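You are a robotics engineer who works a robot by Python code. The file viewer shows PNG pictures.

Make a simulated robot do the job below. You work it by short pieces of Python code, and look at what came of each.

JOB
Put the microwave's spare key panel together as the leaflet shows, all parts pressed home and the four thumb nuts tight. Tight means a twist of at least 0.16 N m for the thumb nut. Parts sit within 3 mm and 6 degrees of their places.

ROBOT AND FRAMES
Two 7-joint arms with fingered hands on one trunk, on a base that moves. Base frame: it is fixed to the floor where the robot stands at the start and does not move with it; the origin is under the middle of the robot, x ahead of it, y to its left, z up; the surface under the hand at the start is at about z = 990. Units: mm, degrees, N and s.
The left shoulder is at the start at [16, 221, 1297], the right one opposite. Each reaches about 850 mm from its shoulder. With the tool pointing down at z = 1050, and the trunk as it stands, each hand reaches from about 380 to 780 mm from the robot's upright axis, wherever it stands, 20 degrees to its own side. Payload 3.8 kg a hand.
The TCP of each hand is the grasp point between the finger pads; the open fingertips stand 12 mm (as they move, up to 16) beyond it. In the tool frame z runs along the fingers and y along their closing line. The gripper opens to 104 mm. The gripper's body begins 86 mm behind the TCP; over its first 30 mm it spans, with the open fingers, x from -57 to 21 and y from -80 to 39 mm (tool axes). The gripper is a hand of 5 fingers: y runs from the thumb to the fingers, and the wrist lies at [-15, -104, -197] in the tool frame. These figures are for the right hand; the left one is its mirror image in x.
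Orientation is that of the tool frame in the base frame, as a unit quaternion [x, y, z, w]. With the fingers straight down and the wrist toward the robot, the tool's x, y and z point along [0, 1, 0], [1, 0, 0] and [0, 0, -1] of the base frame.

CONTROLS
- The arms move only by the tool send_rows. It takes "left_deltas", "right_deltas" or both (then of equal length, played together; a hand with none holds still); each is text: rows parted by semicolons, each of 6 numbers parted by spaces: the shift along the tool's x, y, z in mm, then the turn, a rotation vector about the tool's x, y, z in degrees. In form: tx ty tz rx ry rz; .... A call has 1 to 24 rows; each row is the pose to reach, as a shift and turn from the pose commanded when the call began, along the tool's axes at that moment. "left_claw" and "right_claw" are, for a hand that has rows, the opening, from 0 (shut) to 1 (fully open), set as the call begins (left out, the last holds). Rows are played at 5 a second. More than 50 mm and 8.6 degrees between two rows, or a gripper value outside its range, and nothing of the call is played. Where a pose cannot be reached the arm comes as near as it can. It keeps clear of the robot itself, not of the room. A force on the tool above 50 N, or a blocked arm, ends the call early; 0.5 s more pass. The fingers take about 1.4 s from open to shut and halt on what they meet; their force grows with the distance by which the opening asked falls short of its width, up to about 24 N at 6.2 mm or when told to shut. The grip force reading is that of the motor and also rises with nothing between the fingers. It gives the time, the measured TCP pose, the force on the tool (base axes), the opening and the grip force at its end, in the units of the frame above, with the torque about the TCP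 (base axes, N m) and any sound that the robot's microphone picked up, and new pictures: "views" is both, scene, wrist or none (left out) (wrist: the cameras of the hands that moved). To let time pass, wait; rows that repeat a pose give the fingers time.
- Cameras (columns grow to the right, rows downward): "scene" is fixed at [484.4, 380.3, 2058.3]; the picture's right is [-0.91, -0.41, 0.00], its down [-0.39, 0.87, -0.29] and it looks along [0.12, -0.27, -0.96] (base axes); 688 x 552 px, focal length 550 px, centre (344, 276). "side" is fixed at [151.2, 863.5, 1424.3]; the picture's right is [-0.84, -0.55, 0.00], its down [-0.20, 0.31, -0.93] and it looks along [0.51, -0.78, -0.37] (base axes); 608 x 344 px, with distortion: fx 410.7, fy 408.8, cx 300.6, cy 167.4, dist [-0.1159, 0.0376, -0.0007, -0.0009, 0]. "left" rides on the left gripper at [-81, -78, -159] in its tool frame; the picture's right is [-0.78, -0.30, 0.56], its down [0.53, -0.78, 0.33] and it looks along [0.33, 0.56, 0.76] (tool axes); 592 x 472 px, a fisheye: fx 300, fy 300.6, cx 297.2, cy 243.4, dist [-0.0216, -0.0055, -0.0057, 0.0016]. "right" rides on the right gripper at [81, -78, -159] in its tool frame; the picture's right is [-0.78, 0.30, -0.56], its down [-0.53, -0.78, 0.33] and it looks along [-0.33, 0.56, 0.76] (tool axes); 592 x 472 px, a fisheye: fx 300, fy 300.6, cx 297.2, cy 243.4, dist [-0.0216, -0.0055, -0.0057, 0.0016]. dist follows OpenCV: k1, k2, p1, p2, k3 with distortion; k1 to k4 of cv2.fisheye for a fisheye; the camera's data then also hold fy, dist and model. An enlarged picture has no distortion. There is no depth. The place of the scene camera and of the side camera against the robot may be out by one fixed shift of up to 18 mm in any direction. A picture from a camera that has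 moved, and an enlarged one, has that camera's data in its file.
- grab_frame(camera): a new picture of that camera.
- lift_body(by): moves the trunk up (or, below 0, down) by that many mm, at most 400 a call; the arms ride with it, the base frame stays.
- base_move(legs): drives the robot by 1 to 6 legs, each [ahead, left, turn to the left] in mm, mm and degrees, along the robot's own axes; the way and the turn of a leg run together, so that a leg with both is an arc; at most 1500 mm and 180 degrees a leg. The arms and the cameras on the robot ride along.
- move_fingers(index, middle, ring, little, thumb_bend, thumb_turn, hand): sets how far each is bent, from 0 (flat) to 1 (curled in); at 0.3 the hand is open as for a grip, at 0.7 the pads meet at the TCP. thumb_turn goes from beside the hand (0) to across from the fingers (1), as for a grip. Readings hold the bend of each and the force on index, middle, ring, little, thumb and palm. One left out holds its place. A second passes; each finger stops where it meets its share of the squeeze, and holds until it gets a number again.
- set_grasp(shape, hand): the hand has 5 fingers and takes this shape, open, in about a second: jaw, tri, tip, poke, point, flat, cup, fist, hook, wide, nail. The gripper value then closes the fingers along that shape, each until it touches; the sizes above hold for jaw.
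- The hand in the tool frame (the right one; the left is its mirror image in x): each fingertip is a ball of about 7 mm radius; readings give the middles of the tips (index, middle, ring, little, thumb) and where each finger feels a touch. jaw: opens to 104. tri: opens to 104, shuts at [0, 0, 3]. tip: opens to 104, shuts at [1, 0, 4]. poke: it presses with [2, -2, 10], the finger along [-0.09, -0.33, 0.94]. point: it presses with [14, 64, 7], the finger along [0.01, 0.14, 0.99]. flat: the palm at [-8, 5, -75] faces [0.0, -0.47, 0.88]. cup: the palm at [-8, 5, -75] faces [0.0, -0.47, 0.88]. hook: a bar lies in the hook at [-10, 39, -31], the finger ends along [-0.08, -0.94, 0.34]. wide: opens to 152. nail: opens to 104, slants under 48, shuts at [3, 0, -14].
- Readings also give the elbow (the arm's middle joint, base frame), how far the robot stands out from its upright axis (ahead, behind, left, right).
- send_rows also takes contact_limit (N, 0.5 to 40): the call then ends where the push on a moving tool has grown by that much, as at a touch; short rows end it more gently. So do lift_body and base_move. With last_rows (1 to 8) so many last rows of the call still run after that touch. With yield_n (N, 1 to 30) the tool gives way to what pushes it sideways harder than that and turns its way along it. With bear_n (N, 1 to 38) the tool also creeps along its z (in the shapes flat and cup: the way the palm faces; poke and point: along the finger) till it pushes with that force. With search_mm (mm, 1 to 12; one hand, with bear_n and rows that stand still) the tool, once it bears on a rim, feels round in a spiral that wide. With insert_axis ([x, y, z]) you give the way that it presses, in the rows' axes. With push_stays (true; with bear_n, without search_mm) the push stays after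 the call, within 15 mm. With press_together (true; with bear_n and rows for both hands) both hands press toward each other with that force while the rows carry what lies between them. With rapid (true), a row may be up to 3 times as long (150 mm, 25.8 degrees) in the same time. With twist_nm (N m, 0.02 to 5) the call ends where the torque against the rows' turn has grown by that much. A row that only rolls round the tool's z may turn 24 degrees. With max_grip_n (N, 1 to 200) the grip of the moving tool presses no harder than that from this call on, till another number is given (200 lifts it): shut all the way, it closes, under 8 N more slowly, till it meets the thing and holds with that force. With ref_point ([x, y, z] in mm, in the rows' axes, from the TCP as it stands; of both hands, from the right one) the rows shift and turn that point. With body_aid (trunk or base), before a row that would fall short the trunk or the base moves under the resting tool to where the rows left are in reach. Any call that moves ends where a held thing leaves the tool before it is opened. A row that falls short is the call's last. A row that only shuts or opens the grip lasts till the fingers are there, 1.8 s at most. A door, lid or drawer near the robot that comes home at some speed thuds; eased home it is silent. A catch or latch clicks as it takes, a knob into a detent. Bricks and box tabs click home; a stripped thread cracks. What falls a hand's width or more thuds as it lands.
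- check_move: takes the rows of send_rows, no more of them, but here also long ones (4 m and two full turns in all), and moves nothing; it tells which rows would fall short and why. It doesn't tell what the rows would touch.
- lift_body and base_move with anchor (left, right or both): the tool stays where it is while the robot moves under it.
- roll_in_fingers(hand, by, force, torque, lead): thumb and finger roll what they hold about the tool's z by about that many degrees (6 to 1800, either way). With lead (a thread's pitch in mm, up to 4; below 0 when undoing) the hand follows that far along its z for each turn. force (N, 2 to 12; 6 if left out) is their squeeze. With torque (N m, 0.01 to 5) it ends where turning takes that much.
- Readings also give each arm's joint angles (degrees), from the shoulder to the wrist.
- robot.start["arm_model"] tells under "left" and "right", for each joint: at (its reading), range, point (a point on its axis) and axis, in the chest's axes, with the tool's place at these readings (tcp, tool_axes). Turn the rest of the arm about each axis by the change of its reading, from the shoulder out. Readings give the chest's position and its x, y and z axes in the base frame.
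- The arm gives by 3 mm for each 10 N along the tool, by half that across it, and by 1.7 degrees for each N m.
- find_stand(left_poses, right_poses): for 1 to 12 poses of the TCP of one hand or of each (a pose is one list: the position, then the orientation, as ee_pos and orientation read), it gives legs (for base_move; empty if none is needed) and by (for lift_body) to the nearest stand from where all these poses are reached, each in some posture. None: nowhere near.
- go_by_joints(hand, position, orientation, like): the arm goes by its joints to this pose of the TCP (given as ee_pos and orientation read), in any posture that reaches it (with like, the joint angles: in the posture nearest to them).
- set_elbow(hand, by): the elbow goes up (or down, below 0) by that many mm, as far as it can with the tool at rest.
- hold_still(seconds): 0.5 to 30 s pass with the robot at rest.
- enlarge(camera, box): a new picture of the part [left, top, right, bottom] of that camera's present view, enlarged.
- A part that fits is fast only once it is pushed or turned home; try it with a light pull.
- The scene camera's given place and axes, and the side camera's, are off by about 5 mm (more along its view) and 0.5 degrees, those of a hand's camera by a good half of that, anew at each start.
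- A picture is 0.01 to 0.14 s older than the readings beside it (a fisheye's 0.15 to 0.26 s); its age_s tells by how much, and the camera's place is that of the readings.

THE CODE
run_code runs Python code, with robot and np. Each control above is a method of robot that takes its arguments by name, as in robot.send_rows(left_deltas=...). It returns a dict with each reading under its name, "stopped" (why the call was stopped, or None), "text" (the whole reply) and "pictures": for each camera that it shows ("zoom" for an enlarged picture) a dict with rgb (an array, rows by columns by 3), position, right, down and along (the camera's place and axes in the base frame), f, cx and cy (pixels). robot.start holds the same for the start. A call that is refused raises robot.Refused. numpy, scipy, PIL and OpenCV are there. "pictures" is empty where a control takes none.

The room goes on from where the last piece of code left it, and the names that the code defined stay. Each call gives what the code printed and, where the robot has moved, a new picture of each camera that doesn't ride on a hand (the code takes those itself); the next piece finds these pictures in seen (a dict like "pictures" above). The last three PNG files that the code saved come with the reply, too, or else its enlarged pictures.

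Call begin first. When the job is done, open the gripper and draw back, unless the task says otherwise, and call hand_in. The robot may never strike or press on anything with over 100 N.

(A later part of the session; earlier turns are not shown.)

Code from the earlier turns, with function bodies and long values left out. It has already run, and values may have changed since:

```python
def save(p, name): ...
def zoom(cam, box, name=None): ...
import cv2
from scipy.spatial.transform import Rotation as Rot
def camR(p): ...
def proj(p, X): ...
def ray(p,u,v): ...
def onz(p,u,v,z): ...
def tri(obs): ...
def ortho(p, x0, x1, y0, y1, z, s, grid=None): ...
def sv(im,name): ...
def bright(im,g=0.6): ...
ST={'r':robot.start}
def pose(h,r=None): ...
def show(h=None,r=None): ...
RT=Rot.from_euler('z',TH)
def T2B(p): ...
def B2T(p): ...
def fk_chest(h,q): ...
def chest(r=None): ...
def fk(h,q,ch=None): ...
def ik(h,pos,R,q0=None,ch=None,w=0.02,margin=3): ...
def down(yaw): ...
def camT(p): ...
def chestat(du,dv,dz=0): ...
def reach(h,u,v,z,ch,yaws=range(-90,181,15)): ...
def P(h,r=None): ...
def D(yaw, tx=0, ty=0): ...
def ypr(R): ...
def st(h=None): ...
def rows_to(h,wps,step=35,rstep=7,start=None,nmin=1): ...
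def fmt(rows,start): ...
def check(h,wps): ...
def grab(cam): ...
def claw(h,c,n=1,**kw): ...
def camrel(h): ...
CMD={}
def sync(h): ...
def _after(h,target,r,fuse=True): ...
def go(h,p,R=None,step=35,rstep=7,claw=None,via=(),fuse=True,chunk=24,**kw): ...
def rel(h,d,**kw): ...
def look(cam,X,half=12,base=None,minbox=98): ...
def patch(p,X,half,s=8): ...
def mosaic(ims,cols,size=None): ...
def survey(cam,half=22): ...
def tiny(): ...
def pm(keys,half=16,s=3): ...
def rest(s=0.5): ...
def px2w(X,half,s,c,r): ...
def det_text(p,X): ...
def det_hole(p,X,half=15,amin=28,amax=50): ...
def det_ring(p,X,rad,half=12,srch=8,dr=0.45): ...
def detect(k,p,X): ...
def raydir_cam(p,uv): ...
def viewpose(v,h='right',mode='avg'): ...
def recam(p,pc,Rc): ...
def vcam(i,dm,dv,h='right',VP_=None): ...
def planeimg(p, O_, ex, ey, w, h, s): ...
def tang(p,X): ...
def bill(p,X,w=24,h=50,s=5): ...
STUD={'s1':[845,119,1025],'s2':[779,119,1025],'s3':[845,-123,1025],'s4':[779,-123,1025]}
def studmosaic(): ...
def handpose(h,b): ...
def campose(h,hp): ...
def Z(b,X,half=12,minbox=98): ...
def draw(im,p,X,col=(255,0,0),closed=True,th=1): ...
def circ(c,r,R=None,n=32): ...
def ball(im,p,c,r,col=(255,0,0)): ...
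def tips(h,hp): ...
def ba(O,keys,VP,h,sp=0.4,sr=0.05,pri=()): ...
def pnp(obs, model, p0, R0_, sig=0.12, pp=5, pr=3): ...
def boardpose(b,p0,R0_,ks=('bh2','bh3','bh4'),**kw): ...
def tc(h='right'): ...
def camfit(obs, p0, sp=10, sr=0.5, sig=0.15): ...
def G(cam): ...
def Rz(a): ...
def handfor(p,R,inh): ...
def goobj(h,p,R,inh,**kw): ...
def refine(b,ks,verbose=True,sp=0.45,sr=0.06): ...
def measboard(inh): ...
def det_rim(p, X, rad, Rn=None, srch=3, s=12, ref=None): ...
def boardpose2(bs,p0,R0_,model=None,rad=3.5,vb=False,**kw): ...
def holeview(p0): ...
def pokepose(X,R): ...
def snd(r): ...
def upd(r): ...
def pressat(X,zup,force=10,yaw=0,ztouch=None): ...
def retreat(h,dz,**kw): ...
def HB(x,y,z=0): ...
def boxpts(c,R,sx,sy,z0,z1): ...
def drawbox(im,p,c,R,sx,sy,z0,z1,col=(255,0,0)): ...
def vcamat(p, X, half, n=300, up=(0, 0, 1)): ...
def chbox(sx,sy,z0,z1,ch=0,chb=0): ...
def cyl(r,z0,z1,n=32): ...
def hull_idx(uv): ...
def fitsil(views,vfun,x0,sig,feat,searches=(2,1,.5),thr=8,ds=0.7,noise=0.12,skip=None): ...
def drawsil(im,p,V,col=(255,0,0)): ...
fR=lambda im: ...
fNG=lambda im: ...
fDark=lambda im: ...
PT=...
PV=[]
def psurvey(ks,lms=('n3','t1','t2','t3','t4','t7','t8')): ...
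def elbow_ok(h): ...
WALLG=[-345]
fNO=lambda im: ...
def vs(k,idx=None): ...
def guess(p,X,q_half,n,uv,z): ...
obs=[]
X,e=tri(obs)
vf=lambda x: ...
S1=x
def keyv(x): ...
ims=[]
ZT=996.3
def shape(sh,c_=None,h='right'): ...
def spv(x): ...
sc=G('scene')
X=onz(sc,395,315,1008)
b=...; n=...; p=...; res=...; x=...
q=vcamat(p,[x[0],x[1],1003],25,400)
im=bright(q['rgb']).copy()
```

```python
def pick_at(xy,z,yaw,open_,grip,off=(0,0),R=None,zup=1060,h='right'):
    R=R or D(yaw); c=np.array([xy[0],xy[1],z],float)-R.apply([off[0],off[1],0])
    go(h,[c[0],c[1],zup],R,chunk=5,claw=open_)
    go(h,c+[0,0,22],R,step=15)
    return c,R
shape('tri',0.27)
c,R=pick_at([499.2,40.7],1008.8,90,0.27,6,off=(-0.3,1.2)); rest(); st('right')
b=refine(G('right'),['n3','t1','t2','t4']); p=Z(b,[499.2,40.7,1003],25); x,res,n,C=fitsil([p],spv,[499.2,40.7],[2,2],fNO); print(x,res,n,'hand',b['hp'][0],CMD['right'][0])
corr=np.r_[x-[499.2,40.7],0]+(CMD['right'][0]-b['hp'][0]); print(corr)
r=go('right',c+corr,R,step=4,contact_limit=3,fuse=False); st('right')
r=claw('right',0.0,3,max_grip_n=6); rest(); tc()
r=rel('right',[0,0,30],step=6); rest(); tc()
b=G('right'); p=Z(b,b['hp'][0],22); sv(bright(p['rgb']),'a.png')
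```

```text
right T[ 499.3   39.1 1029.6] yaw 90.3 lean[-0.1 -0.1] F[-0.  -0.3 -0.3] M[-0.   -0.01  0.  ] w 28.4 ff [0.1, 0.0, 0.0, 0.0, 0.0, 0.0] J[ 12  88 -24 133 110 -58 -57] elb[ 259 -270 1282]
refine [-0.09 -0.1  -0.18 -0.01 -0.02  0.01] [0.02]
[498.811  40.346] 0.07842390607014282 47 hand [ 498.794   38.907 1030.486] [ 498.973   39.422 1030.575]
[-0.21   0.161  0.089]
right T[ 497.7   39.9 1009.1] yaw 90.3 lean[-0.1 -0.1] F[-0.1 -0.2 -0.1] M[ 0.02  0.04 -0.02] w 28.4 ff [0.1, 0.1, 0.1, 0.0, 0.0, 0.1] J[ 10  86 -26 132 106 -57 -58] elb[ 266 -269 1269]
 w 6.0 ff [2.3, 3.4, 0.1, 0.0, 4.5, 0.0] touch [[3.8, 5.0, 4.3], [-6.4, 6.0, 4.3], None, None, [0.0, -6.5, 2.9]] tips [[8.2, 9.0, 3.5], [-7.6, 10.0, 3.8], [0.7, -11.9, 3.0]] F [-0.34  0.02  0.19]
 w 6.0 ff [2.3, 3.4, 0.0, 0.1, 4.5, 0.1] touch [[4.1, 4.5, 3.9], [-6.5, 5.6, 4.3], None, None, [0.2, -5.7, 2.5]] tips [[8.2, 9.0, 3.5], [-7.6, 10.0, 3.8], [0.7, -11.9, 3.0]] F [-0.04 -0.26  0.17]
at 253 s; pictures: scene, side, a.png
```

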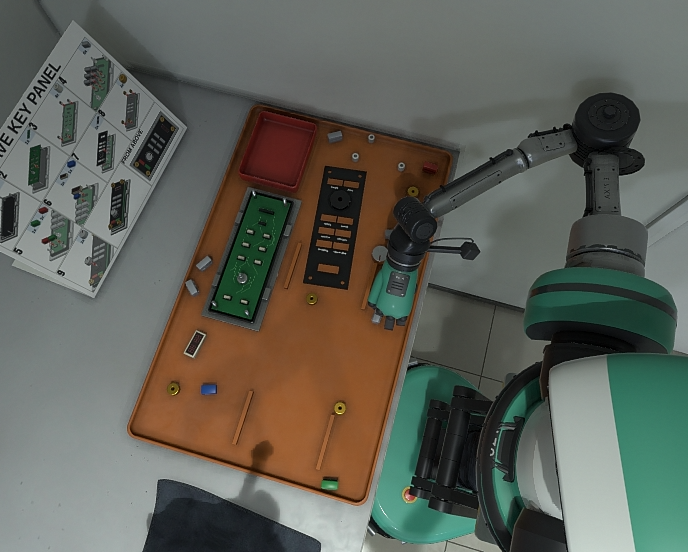

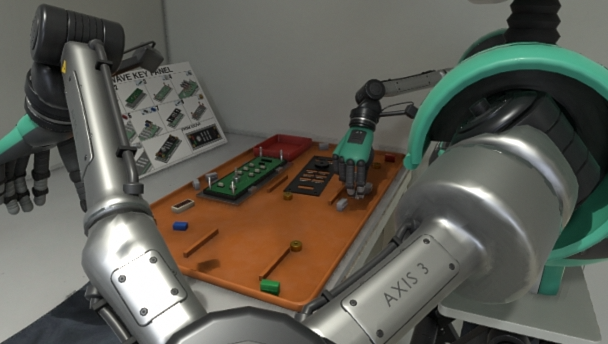

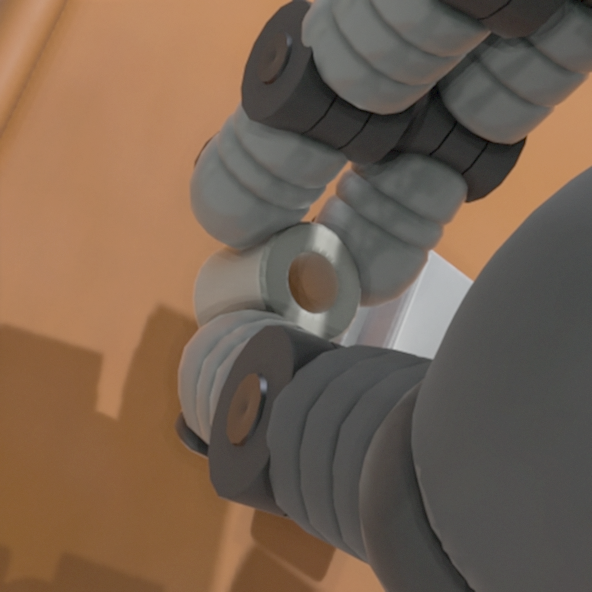

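```python
def meas_round(b,top0,ax0,rb,ro,H,feat,show=None,srch=3,tsig=3):
    # top0: expected top centre, ax0: expected up axis (table frame). returns top centre, rotation, picture
    p=Z(b,top0-ax0*H/2,ro+9); Rn=Rot.align_vectors([ax0],[[0,0,1]])[0]
    d=det_rim(p,top0,rb,Rn,srch=srch); top=d[0]
    vf=lambda x:top+(Rot.from_rotvec(np.radians([x[0],x[1],0]))*Rn).apply(cyl(ro,-H,0))
    x,res,n,C=fitsil([p],vf,[0,0],[tsig,tsig],feat,searches=(1,.6,.4),thr=12)
    Ro=Rot.from_rotvec(np.radians([x[0],x[1],0]))*Rn
    print(' rim',np.round(d[1:],2),'shift',np.round(top-top0,2),'tilt',np.round(x,1),n)
    q=vcamat(p,top0-ax0*H/2,ro+9,360); im=bright(q['rgb']).copy(); drawsil(im,q,vf(x)); draw(im,q,circ(top,rb,Ro)); draw(im,q,circ(top,ro,Ro),(0,255,0))
    return top,Ro,im
b=G('right'); hp=b['hp']
top,Ro,im=meas_round(b,hp[0]+hp[1].apply([-.5,0.5,-1.5]),np.array([0,0,1.]),3.5,7.05,13.9,fNO); sv(im,'a.png')
def inhand(hp,X,Ro): return hp[1].inv().apply(X-hp[0]),hp[1].inv()*Ro
inh=inhand(hp,top+Ro.apply([0,0,-13.9]),Ro); print(inh[0],inh[1].apply([0,0,1]))
def upright(inh,yaw,k=1.0):
    # hand orientation near D(yaw) that makes the part's axis vertical
    R=D(yaw) if np.isscalar(yaw) else yaw; a=(R*inh[1]).apply([0,0,1]); Q=Rot.align_vectors([[0,0,1]],[a])[0]
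    return Rot.from_rotvec(k*Q.as_rotvec())*R
Rh=upright(inh,0,.7)
go('right',[520,40,1085],step=20); go('right',[700,80,1090],D(30),chunk=5)
go('right',STUD['s1']+[0,0,25]-Rh.apply(inh[0]),Rh,step=25); go('right',STUD['s1']+[0,0,5]-Rh.apply(inh[0]),Rh,step=8); rest(); st('right'); tc()
b=refine(G('right'),['n1','n3','t1','t3']); hp=b['hp']
Ro=hp[1]*inh[1]; top,Ro,im=meas_round(b,hp[0]+hp[1].apply(inh[0])+Ro.apply([0,0,13.9]),Ro.apply([0,0,1]),3.5,7.05,13.9,fNG)
bot=top+Ro.apply([0,0,-13.9]); print('bottom - stud',bot-STUD['s1'])
p=Z(b,STUD['s1']-[0,0,5],22); q=vcamat(p,STUD['s1']-[0,0,5],25,360); im2=bright(q['rgb']).copy(); drawsil(im2,q,STUD['s1']+cyl(3,-30.5,-1)); draw(im2,q,circ(bot,7,Ro),(0,255,0))
sv(mosaic([im,im2],2),'b.png')
```

```text
rim [12.54  3.56 60.  ] shift [ 0.46 -0.79  0.  ] tilt [0.3 2.6] 13
[-0.344 -0.189 12.387] [-0.044 -0.008 -0.999]
right T[ 838.2  118.  1064. ] yaw -0.3 lean[-0.1 -1.8] F[0.6 0.7 0.4] M[-0.01  0.01 -0.03] w 5.2 ff [2.1, 4.9, 0.0, 0.0, 6.1, 0.0] J[ 60  24 -48  81  31 -81  38] elb[ 480  -76 1171]
 w 5.2 ff [2.1, 4.9, 0.0, 0.0, 6.1, 0.0] touch [[4.7, 4.9, 4.5], [-6.4, 5.7, 3.6], None, None, [-1.8, -5.5, 3.6]] tips [[9.0, 8.4, 3.3], [-8.7, 10.5, 4.0], [-1.1, -10.5, 2.3]] F [0.36 0.19 0.25]
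refine [-0.29 -0.21 -0.22 -0.02  0.   -0.02] [0.04]
 rim [21.89  3.64 60.  ] shift [0.53 0.37 0.01] tilt [-0.3  0.4] 12
bottom - stud [ 0.165 -0.703  4.841]
at 260 s; pictures: scene, side, a.png, b.png
```

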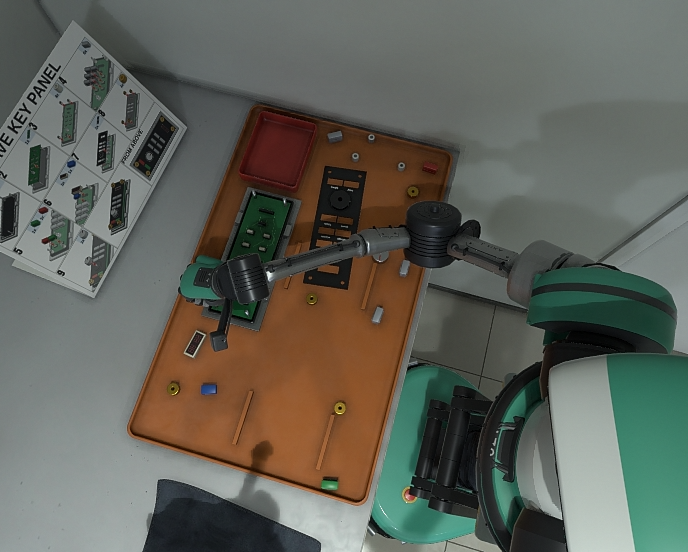

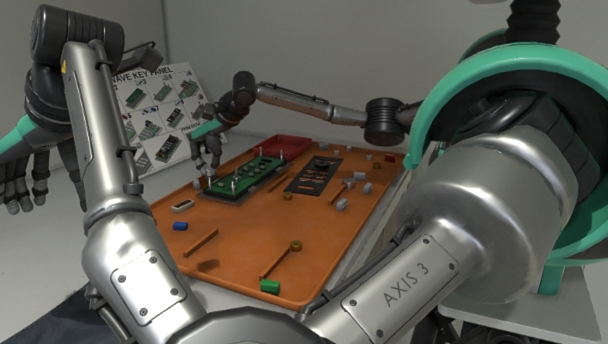

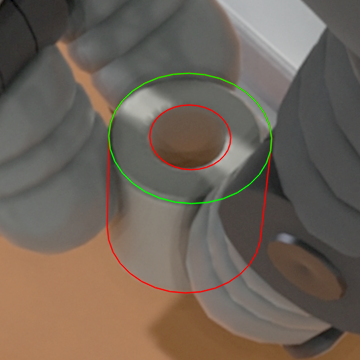

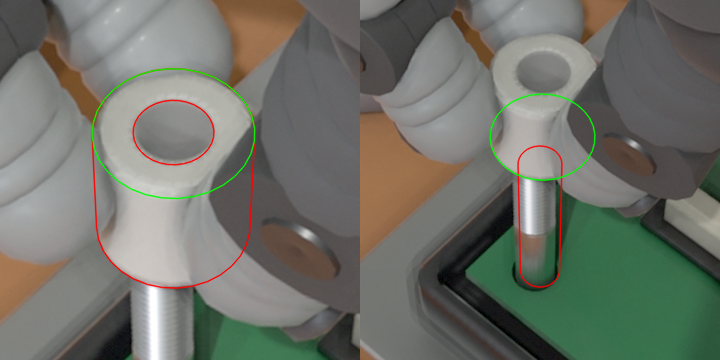

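```python
def studoff(b,k,z0=-17,z1=-8):
    X=STUD[k]; p=Z(b,X-[0,0,12],16); s=16
    im=planeimg(p,X+[0,0,(z0+z1)/2],tang(p,X),[0,0,1],14,z1-z0,s).astype(float)
    pr=cv2.GaussianBlur(im,(0,0),1).mean(0); g=np.abs(pr[4:]-pr[:-4]).sum(1); g=np.minimum(g,45)+0.05*g; xs=(np.arange(len(g))+2.5)/s-7
    offs=np.arange(-2,2,.02); sc_=np.interp(offs-2.95,xs,g)+np.interp(offs+2.95,xs,g); o=offs[sc_.argmax()]
    return o*tang(p,X),p
def viewstud(b,k,bot=None,Ro=None,off=0,r_=7):
    p=Z(b,STUD[k]-[0,0,5],22); q=vcamat(p,STUD[k]-[0,0,5],25,360); im2=bright(q['rgb']).copy(); drawsil(im2,q,STUD[k]+off+cyl(3,-30.5,-1))
    if bot is not None: draw(im2,q,circ(bot,r_,Ro),(0,255,0))
    return im2
o,p=studoff(b,'s1',-22,-13); print(o); im1=viewstud(b,'s1',bot,Ro,o)
d=STUD['s1']+o-bot; rel('right',[d[0],d[1],-2],fuse=False)
r=rel('right',[0,0,-12],step=1.5,contact_limit=2,fuse=False); rest(); tc(); st('right')
b=G('right'); sv(mosaic([im1,viewstud(b,'s1')],2),'b.png')
```

```text
[ 0.563  0.511 -0.   ]
 w 5.5 ff [1.9, 3.8, 0.0, 0.0, 4.4, 0.0] touch [[4.1, 4.7, 4.7], [-5.5, 6.4, 3.5], None, None, [-1.3, -5.8, 2.6]] tips [[8.2, 8.1, 3.9], [-8.7, 10.5, 4.0], [1.1, -12.5, 2.8]] F [ 0.33 -0.19  0.3 ]
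right T[ 838.2  120.9 1048.8] yaw -0.3 lean[-0.1 -1.8] F[-0.1  0.6  0.2] M[ 0.02  0.01 -0.01] w 5.5 ff [1.9, 3.8, 0.0, 0.0, 4.4, 0.0] J[ 58  23 -49  80  30 -79  38] elb[ 478  -76 1163]
at 263 s; pictures: scene, side, b.png
```

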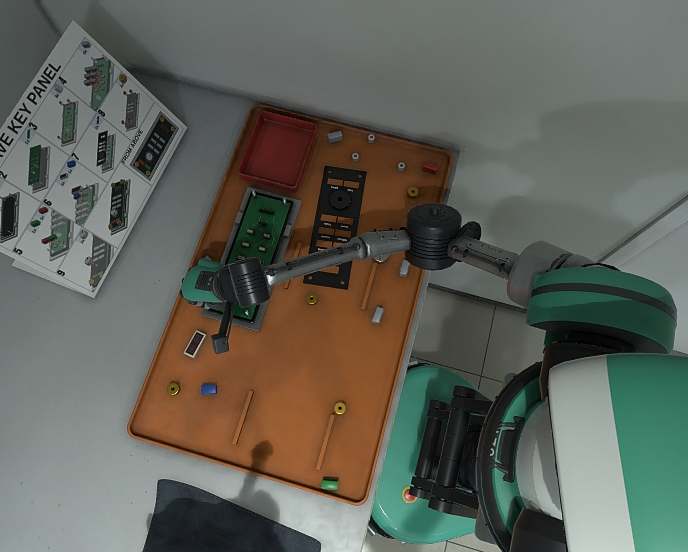

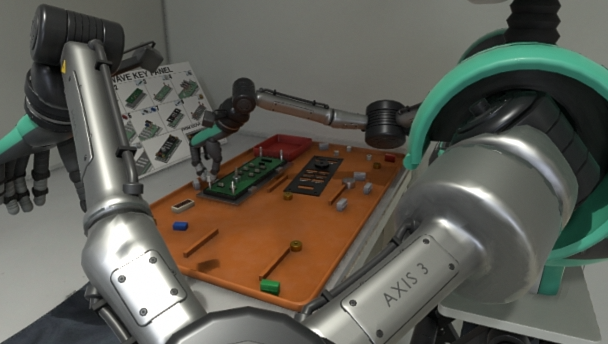

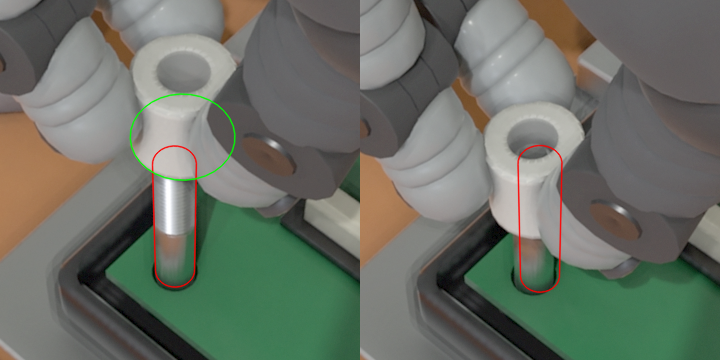

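```python
def seat(h,dz,limit=3,bear=4,n=5):
    r=rel(h,[0,0,dz],step=2,contact_limit=limit,fuse=False); z1=P(h)[0][2]
    ax=P(h)[1].inv().apply([0,0,-1])
    r=upd(robot.send_rows(**{h+'_deltas':'; '.join(['0 0 0 0 0 0']*n)},bear_n=bear,insert_axis=[float(a) for a in ax])); z2=P(h)[0][2]
    print('contact z',round(z1,1),'borne z',round(z2,1),'F',np.round(B2T(r[h+'_contact_force']),1)); sync(h); return r
seat('right',-24); tc()
retreat('right',1.0); claw('right',0.2,2); tc(); rel('right',[0,0,45],step=8,contact_limit=3); rest()
b=G('right'); im=viewstud(b,'s1'); p=Z(b,STUD['s1']-[0,0,20],22); q=vcamat(p,STUD['s1']-[0,0,15],25,360); im=bright(q['rgb']).copy(); drawsil(im,q,STUD['s1']+cyl(7,-30.5,-16.5)); sv(im,'a.png')
```

```text
STOPPED: stopped in row 12 (right hand): the force on the tool changed by as much as was asked; the commanded pose now lies on the row's line, as far along as the tool got
contact z 1029.1 borne z 1027.8 F [-0.3 -1.3  3.7]
 w 5.1 ff [2.5, 5.3, 0.1, 0.0, 6.6, 0.1] touch [[4.0, 3.9, 3.5], [-6.3, 6.0, 4.0], None, None, [-1.3, -6.0, 3.1]] tips [[9.3, 7.0, 3.6], [-8.7, 10.5, 4.0], [-0.3, -11.8, 2.8]] F [-0.5  -0.51  3.16]
 w 24.8 ff [0.0, 0.0, 0.0, 0.1, 0.0, 0.1] touch None tips [[8.8, 17.2, 4.6], [-9.5, 17.3, 4.4], [-0.1, -21.8, 1.5]] F [ 0.14 -0.07  1.32]
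at 273 s; pictures: scene, side, a.png
```

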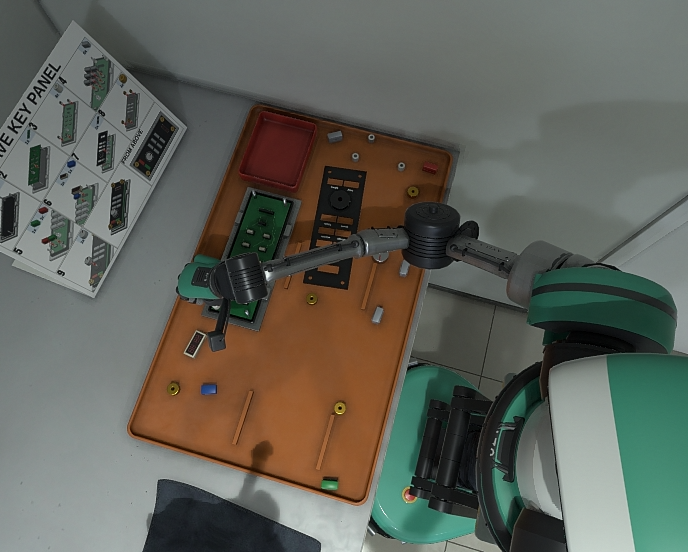

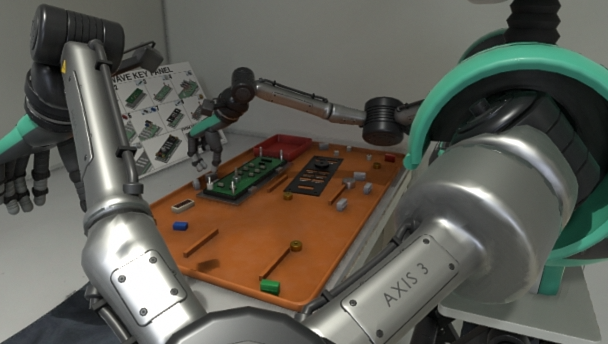

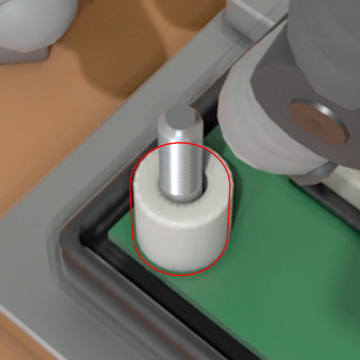

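```python
def outv(): return round(B2T(ST['r']['chest position'])[1]-ST['r']['stands out'][3])
WALLG[0]=-352
def pick_spacer(k,yaw):
    xy=PT[k][:2]; c,R=pick_at(xy,1008.8,yaw,0.27,6,off=(-0.3,0.5),zup=1075); rest(); st('right'); print('out',outv())
    b=refine(G('right'),['n3','t1','t2','t4','t7','t8']); p=Z(b,[*xy,1003],25); d=det_rim(p,[*xy,1010.3],3.6,srch=4)
    x,res,n,C=fitsil([p],spv,d[0][:2],[2,2],fNO); print(np.round(d[0],1),x,res,n,'hand',b['hp'][0],CMD['right'][0])
    q=vcamat(p,[*xy,1010],25,360); im0=bright(q['rgb']).copy(); drawsil(im0,q,spv(x))
    corr=np.r_[x-xy,0]+(CMD['right'][0]-b['hp'][0]); print('corr',corr)
    if np.linalg.norm(corr)>3 or n<15: sv(im0,'a.png'); raise RuntimeError('check')
    r=go('right',c+corr,R,step=4,contact_limit=3,fuse=False)
    if r['stopped']: raise RuntimeError('touch')
    r=claw('right',0.0,3,max_grip_n=6); rest(); tc()
    r=rel('right',[0,0,30],step=6); rest(); tc()
    b=G('right'); hp=b['hp']
    top,Ro,im=meas_round(b,hp[0]+hp[1].apply([-.5,0.,-1.5]),np.array([0,0,1.]),3.5,7.05,13.9,fNO); sv(mosaic([im0,im],2),'a.png')
    inh=inhand(hp,top+Ro.apply([0,0,-13.9]),Ro); print(inh[0],inh[1].apply([0,0,1])); return inh
go('right',[720,-100,1090],D(-5),chunk=5)
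inh=pick_spacer('S2',-10)
```

```text
right T[ 666.5 -276.1 1030.5] yaw -10.1 lean[-0.2  0. ] F[-0.6  0.4  0.4] M[-0.   -0.01  0.  ] w 26.6 ff [0.0, 0.1, 0.0, 0.0, 0.0, 0.1] J[ 13  99 -31  99  81 -35  25] elb[ 251 -269 1339]
out -342
refine [-0.53  0.4   0.17  0.01 -0.03 -0.02] [0.04 0.51 0.31]
[ 665.8 -275.3 1010.3] [ 665.705 -275.414] 0.0909996698991224 45 hand [ 665.226 -275.436 1030.682] [ 665.768 -276.04  1030.725]
corr [0.17  0.332 0.043]
 w 4.5 ff [1.8, 4.0, 0.0, 0.1, 4.9, 0.0] touch [[5.4, 4.2, 4.1], [-6.8, 5.3, 4.6], None, None, [-1.0, -7.4, 3.5]] tips [[9.0, 8.0, 3.3], [-9.0, 8.5, 5.2], [1.7, -12.0, 2.9]] F [ 0.33 -0.18  0.36]
 w 4.5 ff [1.8, 3.9, 0.0, 0.0, 4.9, 0.1] touch [[4.6, 4.1, 4.0], [-6.2, 4.7, 4.6], None, None, [-1.3, -6.9, 3.1]] tips [[9.0, 8.0, 3.3], [-9.0, 8.5, 5.2], [1.0, -13.1, 2.9]] F [-0.1  -0.37  0.33]
 rim [26.5   3.66 60.  ] shift [-0.49  0.33  0.  ] tilt [2.  1.1] 15
[ 0.165 -0.857 12.391] [-0.031  0.022 -0.999]
at 284 s; pictures: scene, side, a.png
```

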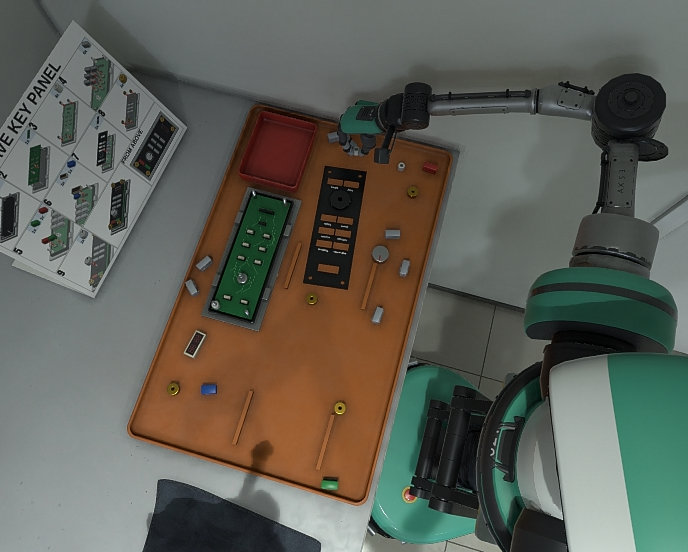

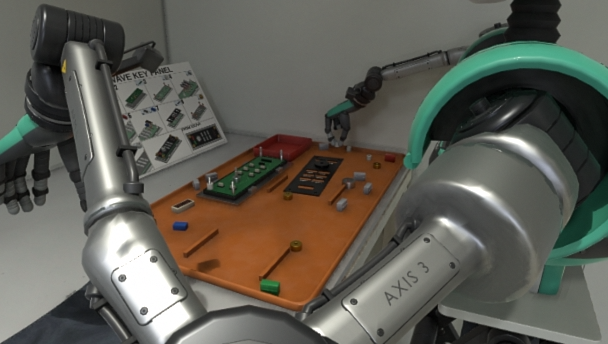

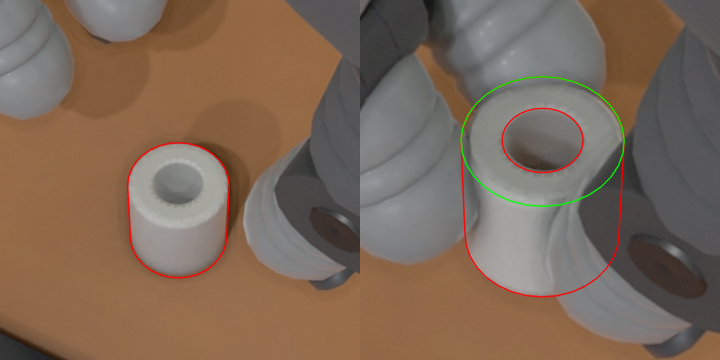

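```python
def place_spacer(inh,k,Rbase,via=()):
    Rh=upright(inh,Rbase,.6)
    for w in via: go('right',w[0],w[1],chunk=5,step=25)
    go('right',STUD[k]+[0,0,28]-Rh.apply(inh[0]),Rh,step=25,chunk=5); go('right',STUD[k]+[0,0,5]-Rh.apply(inh[0]),Rh,step=8); rest(); st('right'); tc()
    b=refine(G('right'),['n1','n3','t1','t3','t5','t7']); hp=b['hp']
    Ro=hp[1]*inh[1]; top,Ro,im=meas_round(b,hp[0]+hp[1].apply(inh[0])+Ro.apply([0,0,13.9]),Ro.apply([0,0,1]),3.6,7.05,13.9,fNG)
    bot=top+Ro.apply([0,0,-13.9]); o,p=studoff(b,k,-22,-13); d=STUD[k]+o-bot; print('studoff',o,'d',d)
    im1=viewstud(b,k,bot,Ro,o); sv(mosaic([im,im1],2),'a.png')
    if np.linalg.norm(d[:2])>2.5: raise RuntimeError('check')
    rel('right',[d[0],d[1],-2],fuse=False)
    r=rel('right',[0,0,-12],step=1.5,contact_limit=2,fuse=False); rest(); tc()
    im2=viewstud(G('right'),k); sv(mosaic([im,im1,im2],3),'a.png')
    if r['stopped']: raise RuntimeError('touch')
    seat('right',-24); tc()
    retreat('right',1.0); claw('right',0.2,2); tc(); rel('right',[0,0,45],step=8,contact_limit=3); rest()
    b=G('right'); p=Z(b,STUD[k]-[0,0,20],22); q=vcamat(p,STUD[k]-[0,0,15],25,360); im3=bright(q['rgb']).copy(); drawsil(im3,q,STUD[k]+cyl(7,-30.5,-16.5)); sv(mosaic([im1,im2,im3],3),'a.png')
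rel('right',[0,10,45],step=15)
place_spacer(inh,'s3',0)
```

```text
right T[ 839.5 -121.7 1063.7] yaw 0.3 lean[ 0.7 -1.2] F[ 0.2  1.1 -0.6] M[-0.   -0.02 -0.03] w 4.6 ff [2.0, 5.2, 0.0, 0.0, 6.1, 0.0] J[ 51  44 -32  76  47 -70  11] elb[ 417 -174 1177]
 w 4.6 ff [2.0, 5.2, 0.0, 0.0, 6.1, 0.0] touch [[5.5, 4.5, 4.3], [-5.7, 5.6, 4.2], None, None, [-0.1, -5.4, 2.6]] tips [[9.8, 8.3, 4.3], [-8.0, 9.3, 5.6], [1.4, -11.6, 2.8]] F [-0.11  0.12 -0.06]
refine [-0.48  0.01  0.13 -0.02 -0.01 -0.01] [0.04]
 rim [23.33  3.79 60.  ] shift [ 0.33  0.01 -0.  ] tilt [ 1.4 -0. ] 5
studoff [ 0.058  0.056 -0.   ] d [ 0.62  -0.533 -5.182]
 w 4.7 ff [1.9, 4.8, 0.0, 0.0, 6.3, 0.0] touch [[5.1, 4.1, 4.3], [-6.8, 5.0, 3.9], None, None, [-0.3, -6.5, 4.0]] tips [[9.8, 8.3, 4.3], [-8.0, 9.3, 5.6], [1.4, -11.6, 2.8]] F [-0.7   0.15  0.33]
STOPPED: stopped in row 12 (right hand): the force on the tool changed by as much as was asked; the commanded pose now lies on the row's line, as far along as the tool got
contact z 1029.7 borne z 1029.2 F [0.7 0.6 3.8]
 w 2.3 ff [2.5, 5.9, 0.0, 0.0, 7.1, 0.0] touch [[4.9, 5.5, 4.1], [-5.3, 4.6, 5.8], None, None, [-0.4, -7.2, 2.8]] tips [[9.8, 8.3, 4.3], [-9.1, 8.9, 5.1], [0.9, -11.7, 2.2]] F [-0.47  0.82  2.82]
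 w 20.8 ff [0.1, 0.1, 0.1, 0.0, 1.1, 0.1] touch [None, None, None, None, [3.6, -22.0, 11.6]] tips [[7.8, 17.3, 3.8], [-8.5, 17.6, 3.7], [0.2, -19.8, 2.8]] F [-0.29  0.31  1.27]
at 302 s; pictures: scene, side, a.png
```

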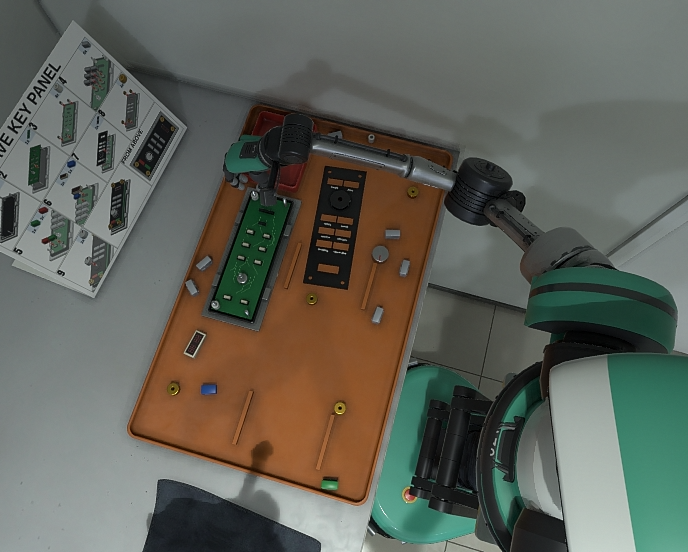

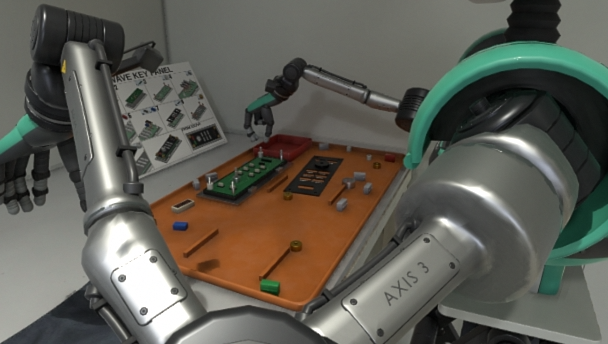

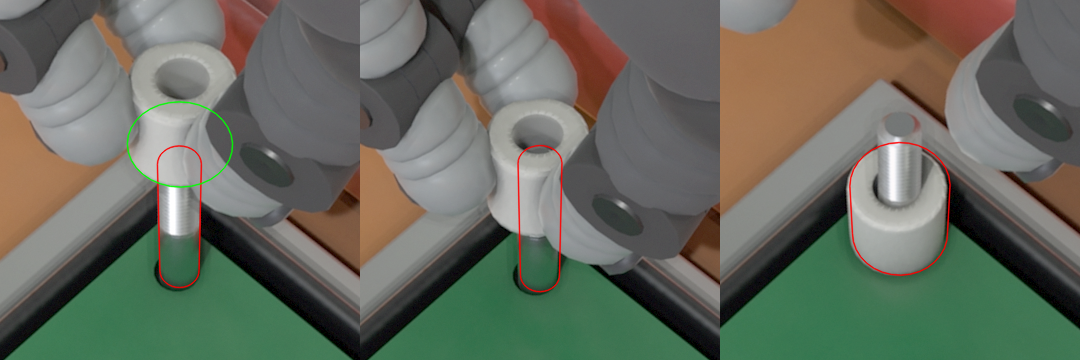

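```python
go('right',[700,-200,1090],D(-5),chunk=5)
inh=pick_spacer('S4',-10)
b=refine(G('right'),['t7','t8','t5','t6']); PV.append({k:Z(b,PT[k],24) for k in ['S3','K6','red','n4','K5']}); PV[-1]['base']=b
sv(bright(b['rgb']),'b.png')
```

```text
right T[ 564.  -280.1 1030.7] yaw -10.1 lean[-0.  -0.2] F[ 0.2 -0.5  0. ] M[-0.01  0.03  0.01] w 25.7 ff [0.0, 0.0, 0.0, 0.1, 0.1, 0.0] J[ 22 121 -56 116  86 -15  28] elb[ 200 -242 1427]
out -345
refine [ 0.09  0.4  -0.63 -0.   -0.01 -0.01] [0.2  0.19 0.03 0.61 0.26]
[ 565.2 -280.9 1010.3] [ 565.083 -280.964] 0.08523788901288944 46 hand [ 564.853 -280.093 1029.512] [ 565.088 -280.653 1030.72 ]
corr [-0.443 -0.437  1.208]
 w 4.5 ff [2.0, 2.9, 0.1, 0.0, 3.5, 0.0] touch [[3.6, 5.9, 3.9], [-6.3, 8.5, 4.8], None, None, [-1.0, -3.8, 3.2]] tips [[9.0, 8.3, 3.9], [-8.7, 11.0, 4.1], [-0.6, -9.5, 3.0]] F [-0.1   0.13  0.  ]
 w 3.7 ff [1.7, 3.5, 0.1, 0.0, 3.7, 0.1] touch [[4.0, 5.9, 4.3], [-6.2, 8.3, 7.0], None, None, [-2.6, -4.4, 3.8]] tips [[9.0, 8.3, 3.9], [-8.7, 11.0, 4.1], [-0.6, -9.5, 3.0]] F [0.41 0.16 0.15]
 rim [22.22  3.64 60.  ] shift [ 1.99 -2.09  0.  ] tilt [2.  2.7] 12
[-1.894  1.633 12.366] [-0.023  0.05  -0.998]
refine [ 0.09  0.5  -0.14  0.02 -0.02  0.  ] [0.64 0.24 0.13 0.07]
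at 313 s; pictures: scene, side, a.png, b.png
```

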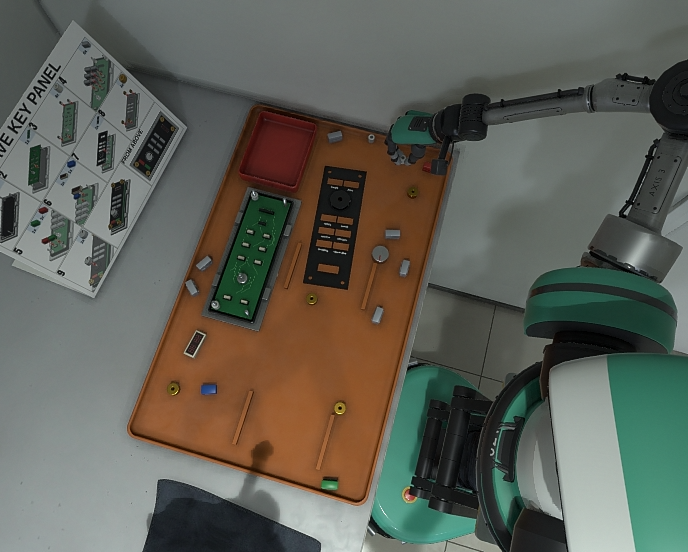

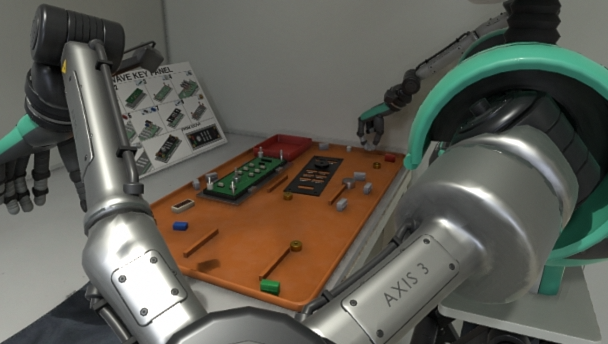

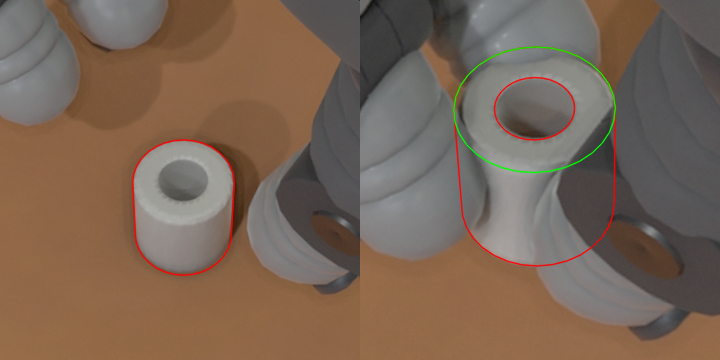

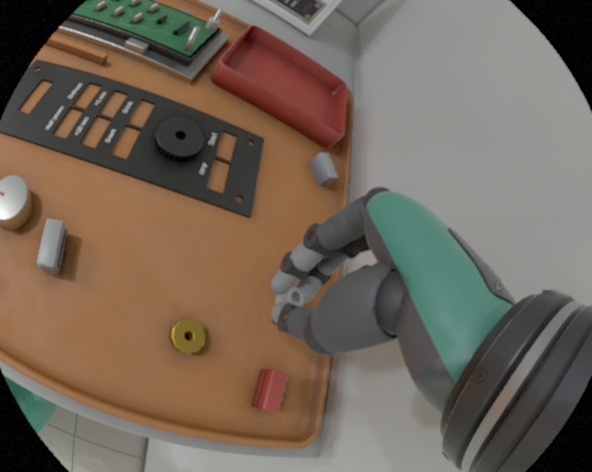

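```python
rel('right',[10,10,45],step=15)
place_spacer(inh,'s4',0,via=[([700,-200,1090],D(-5))])
```

```text
right T[ 772.8 -120.8 1061.7] yaw -0.2 lean[ 2.  -0.9] F[-0.5  0.7 -0.1] M[ 0.01 -0.    0.01] w 3.4 ff [3.1, 5.5, 0.1, 0.0, 5.3, 0.1] J[-44 126  22  96  83 -27  44] elb[ 376 -212 1407]
 w 3.4 ff [3.1, 5.5, 0.1, 0.0, 5.3, 0.1] touch [[3.2, 5.7, 4.4], [-6.6, 8.0, 5.1], None, None, [-2.1, -4.1, 2.6]] tips [[8.4, 6.0, 3.8], [-8.7, 11.0, 4.5], [0.4, -10.0, 3.7]] F [-0.24  0.08  0.25]
refine [-0.91  0.54  1.19 -0.03 -0.01  0.  ] [0.12 0.05 0.03 0.12]
 rim [26.07  3.66 60.  ] shift [ 0.06  0.09 -0.  ] tilt [-0.1  0.1] 0
studoff [ 0.085  0.085 -0.   ] d [ 0.3    0.046 -3.961]
 w 3.4 ff [3.0, 5.3, 0.1, 0.0, 5.4, 0.1] touch [[3.6, 5.6, 4.0], [-7.0, 8.2, 4.5], None, None, [-1.7, -3.5, 3.5]] tips [[8.4, 6.0, 3.8], [-8.5, 10.1, 4.1], [0.4, -10.0, 3.7]] F [-0.36  0.2  -0.06]
STOPPED: stopped in row 12 (right hand): the force on the tool changed by as much as was asked; the commanded pose now lies on the row's line, as far along as the tool got
contact z 1026.9 borne z 1026.4 F [-0.9  0.1  4.2]
 w 4.7 ff [3.0, 6.3, 0.0, 0.1, 6.5, 0.0] touch [[3.7, 5.4, 4.2], [-5.3, 9.2, 4.6], None, None, [-0.2, -5.1, 4.3]] tips [[8.2, 7.0, 4.0], [-9.2, 10.3, 4.5], [0.1, -8.7, 2.8]] F [-0.42 -0.26  3.02]
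 w 23.3 ff [1.1, 0.0, 0.0, 0.0, 0.0, 0.0] touch [[13.6, 21.3, 12.2], None, None, None, None] tips [[9.0, 20.2, 3.9], [-8.4, 16.8, 3.7], [0.4, -19.5, 3.0]] F [-0.49  0.06  1.68]
at 332 s; pictures: scene, side, a.png
```

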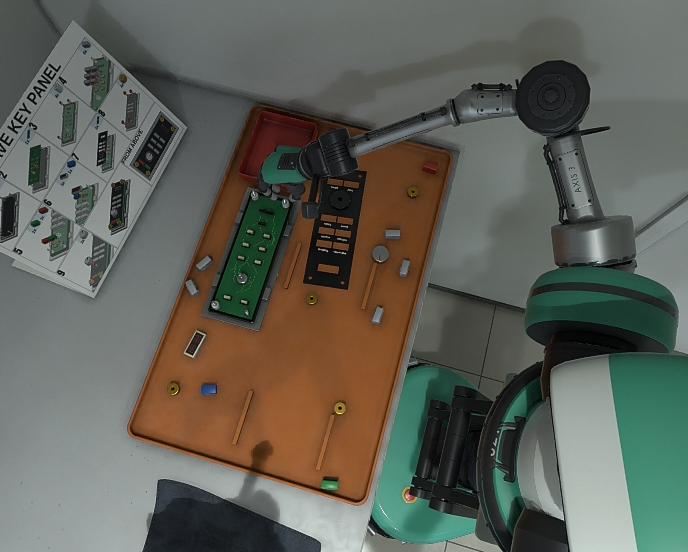

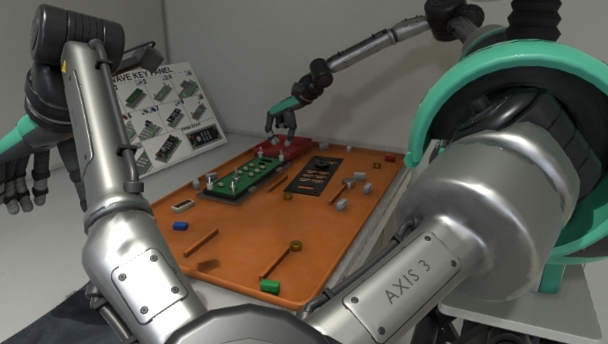

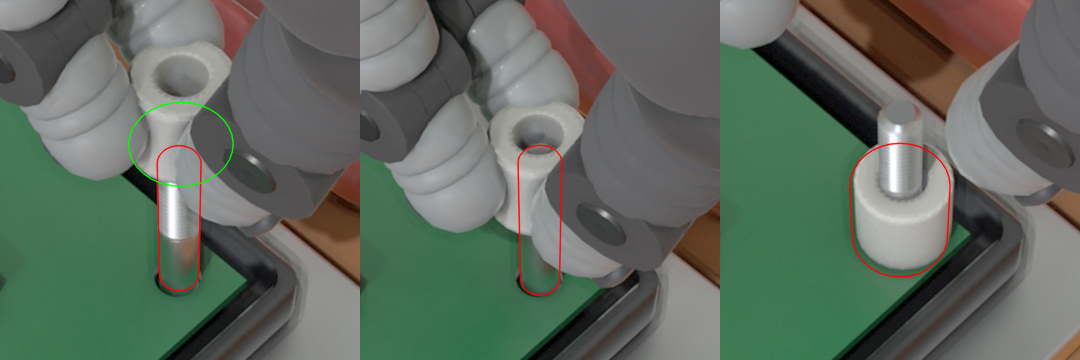

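```python
rel('right',[0,0,20]); shape('tip',0.27)
Rt=D(0,0,-35)
print(check('right',[([690,-200,1090],D(0,0,-20)),([644,-290,1060],Rt),([644,-330,1008],Rt)]))
for tgt in [([644,-290,1060],Rt),([644,-330,1008],Rt)]:
    q,e,a=ik('right',T2B(tgt[0]),RT*tgt[1]); print(np.round(q),round(e,1),round(a,1),np.round(B2T(fk('right',q)[2][3:6])))
go('right',[690,-200,1090],D(0,0,-20),chunk=4); st('right'); print(outv())
go('right',[644,-290,1060],Rt,chunk=3); st('right'); print(outv()); rest()
b=refine(G('right'),['t7','t8','t5','t6','t3','t4']); sv(bright(b['rgb']),'a.png')
PV.append({k:Z(b,PT[k],24) for k in ['S3','K6','red','n4','K5']}); PV[-1]['base']=b
```

```text
every row is in reach
right fingertips at the last pose, as now bent (base frame): [[705.0, -238.0, 1004.0], [678.0, -220.0, 1052.0], [676.0, -229.0, 1067.0], [675.0, -234.0, 1079.0], [664.0, -244.0, 1005.0]]
[-10. 121. -20. 116.  38. -40.  59.] 0.0 0.0 [[ 287. -234. 1436.]
 [ 377. -237. 1375.]
 [ 540. -189. 1230.]]
[-17. 112. -19. 107.  29. -37.  58.] 0.0 0.0 [[ 289. -253. 1390.]
 [ 376. -264. 1326.]
 [ 540. -229. 1178.]]
right T[ 689.9 -199.6 1091.2] yaw 0.1 lean[  0.  -19.4] F[ 0.  -0.4 -0.5] M[ 0.04  0.04 -0.01] w 26.4 ff [0.0, 0.0, 0.1, 0.0, 0.0, 0.0] J[-17 116   1 113  62 -44  44] elb[ 299 -241 1413]
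-316
right T[ 643.5 -291.6 1060.5] yaw 0.1 lean[  0.  -32.8] F[ 0.5 -0.4  0.2] M[-0.01  0.02  0.04] w 26.4 ff [0.0, 0.0, 0.0, 0.0, 0.1, 0.0] J[ -3 114 -22 116  39 -44  49] elb[ 266 -250 1406]
-321
refine [-0.08  0.77  0.37  0.04 -0.    0.01] [0.58 0.18 0.01 0.17 0.04 0.1 ]
at 339 s; pictures: scene, side, a.png
```

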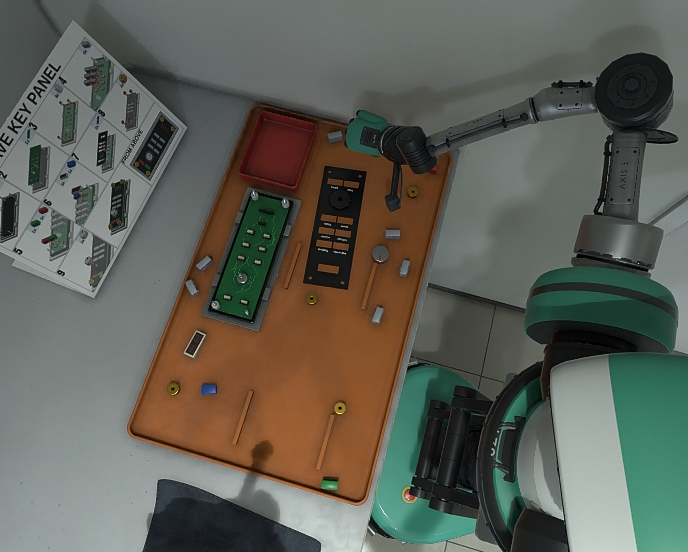

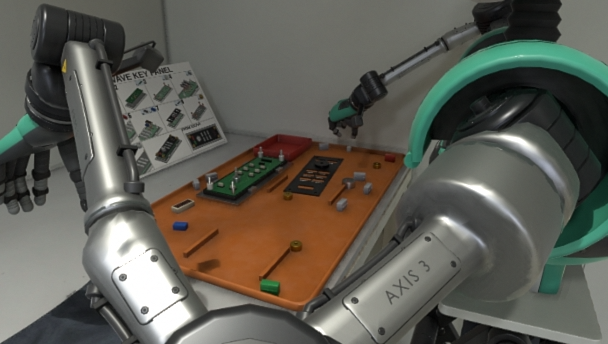

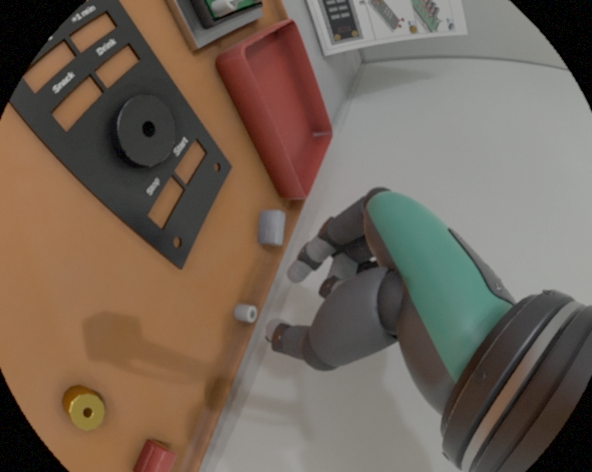

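```python
p=PV[-1]['S3']; d=det_rim(p,[644,-330,1010.3],3.6,srch=6); print(d)
x,res,n,C=fitsil([p],spv,d[0][:2],[2,2],fNO); print(x,res,n); PT['S3']=np.r_[x,1003]
q=vcamat(p,[*x,1003],30,500); im0=bright(q['rgb']).copy(); drawsil(im0,q,spv(x))
sc=G('scene'); p2=Z(sc,[700,-330,1003],40)
sv(im0,'a.png')
sv(bright(ortho(PV[2]['S4'],545,585,-300,-260,ZT,6,10)),'t.png')
pp=Z(b,[690,-335,1000],45); sv(bright(ortho(pp,640,750,-380,-290,ZT,6,10)),'b.png')
```

```text
(array([ 644.306, -329.171, 1010.3  ]), 30.74015235900879, 3.4965922329263277, 60)
[ 644.393 -329.499] 0.08215668228123085 63
at 339 s; pictures: a.png, t.png, b.png
```

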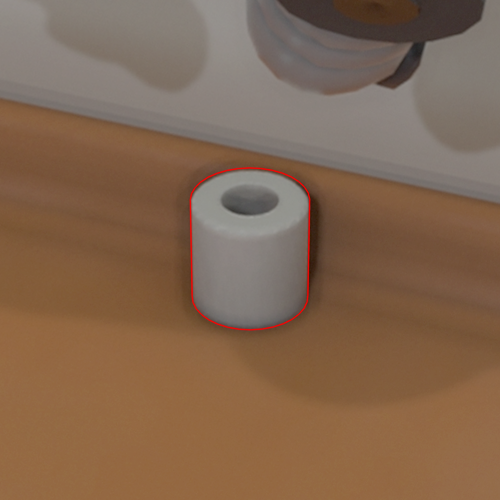

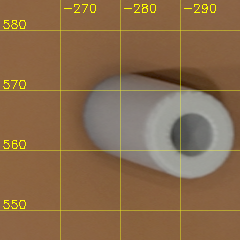

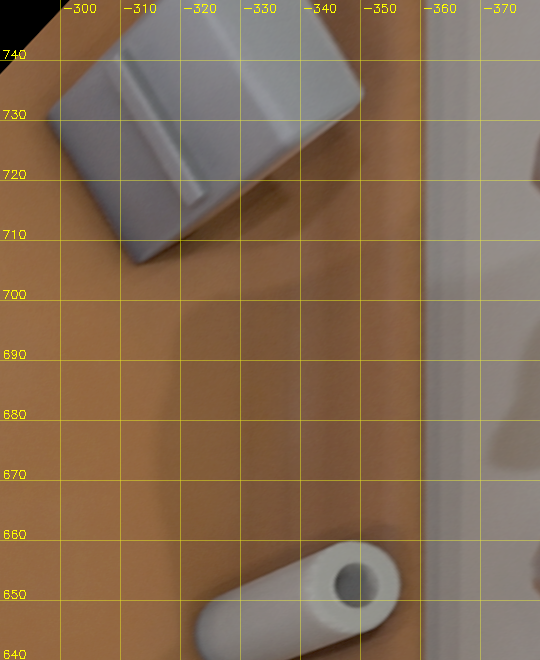

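```python
WALLG[0]=-361
mid=np.array([0.7,0,3.1]); tgt=np.r_[PT['S3'][:2],1005.3]
go('right',tgt+[0,8,24]-Rt.apply(mid),Rt,step=8,contact_limit=3,chunk=3); rest(); st('right'); print(outv())
b=refine(G('right'),['t7','t8','t5','t6']); p=Z(b,PT['S3'],24); x,res,n,C=fitsil([p],spv,PT['S3'][:2],[2,2],fNO); print(x,res,n)
corr=np.r_[x-PT['S3'][:2],0]+(CMD['right'][0]-b['hp'][0]); print('corr',corr)
corr[2]*=0.5
r=go('right',tgt+corr+[0,0,14]-Rt.apply(mid),Rt,step=4,contact_limit=3,fuse=False); print(outv())
if not r['stopped']: r=go('right',tgt+corr-Rt.apply(mid),Rt,step=3,contact_limit=3,fuse=False)
rest(); st('right'); print(outv()); tc()
b=G('right'); p=Z(b,PT['S3'],30); im=bright(p['rgb']).copy()
for t_ in tips('right',b['hp'])[[0,4]]: ball(im,p,t_,7,(0,255,0)); print(t_)
sv(im,'a.png')
```

```text
right T[ 643.8 -320.6 1031.5] yaw 0.2 lean[  0. -33.] F[-0.4  0.2 -0.3] M[-0.02  0.01 -0.04] w 26.4 ff [0.0, 0.0, 0.1, 0.0, 0.1, 0.0] J[ -6 110 -23 110  34 -40  49] elb[ 272 -257 1387]
-345
refine [-0.27  0.04  0.01  0.03  0.02 -0.02] [0.74 0.16 0.14]
[ 644.154 -329.052] 0.10452662509716515 55
corr [-0.109  0.89   0.175]
-351
right T[ 645.3 -326.9 1007.6] yaw 0.2 lean[  0. -33.] F[-0.1 -0.1 -0.6] M[-0.02 -0.02  0.  ] w 25.7 ff [0.0, 0.0, 0.1, 0.1, 0.4, 0.1] J[ -9 105 -22 107  31 -41  48] elb[ 269 -262 1362]
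-351
 w 25.7 ff [0.0, 0.0, 0.1, 0.1, 0.4, 0.1] touch [None, None, None, None, [-5.0, -24.0, 11.2]] tips [[0.3, 19.8, 4.1], [-9.0, -3.9, -47.0], [0.4, -22.4, 2.9]] F [-0.06  0.31 -0.28]
[ 664.627 -329.603 1004.089]
[ 622.427 -328.917 1005.07 ]
at 346 s; pictures: scene, side, a.png
```

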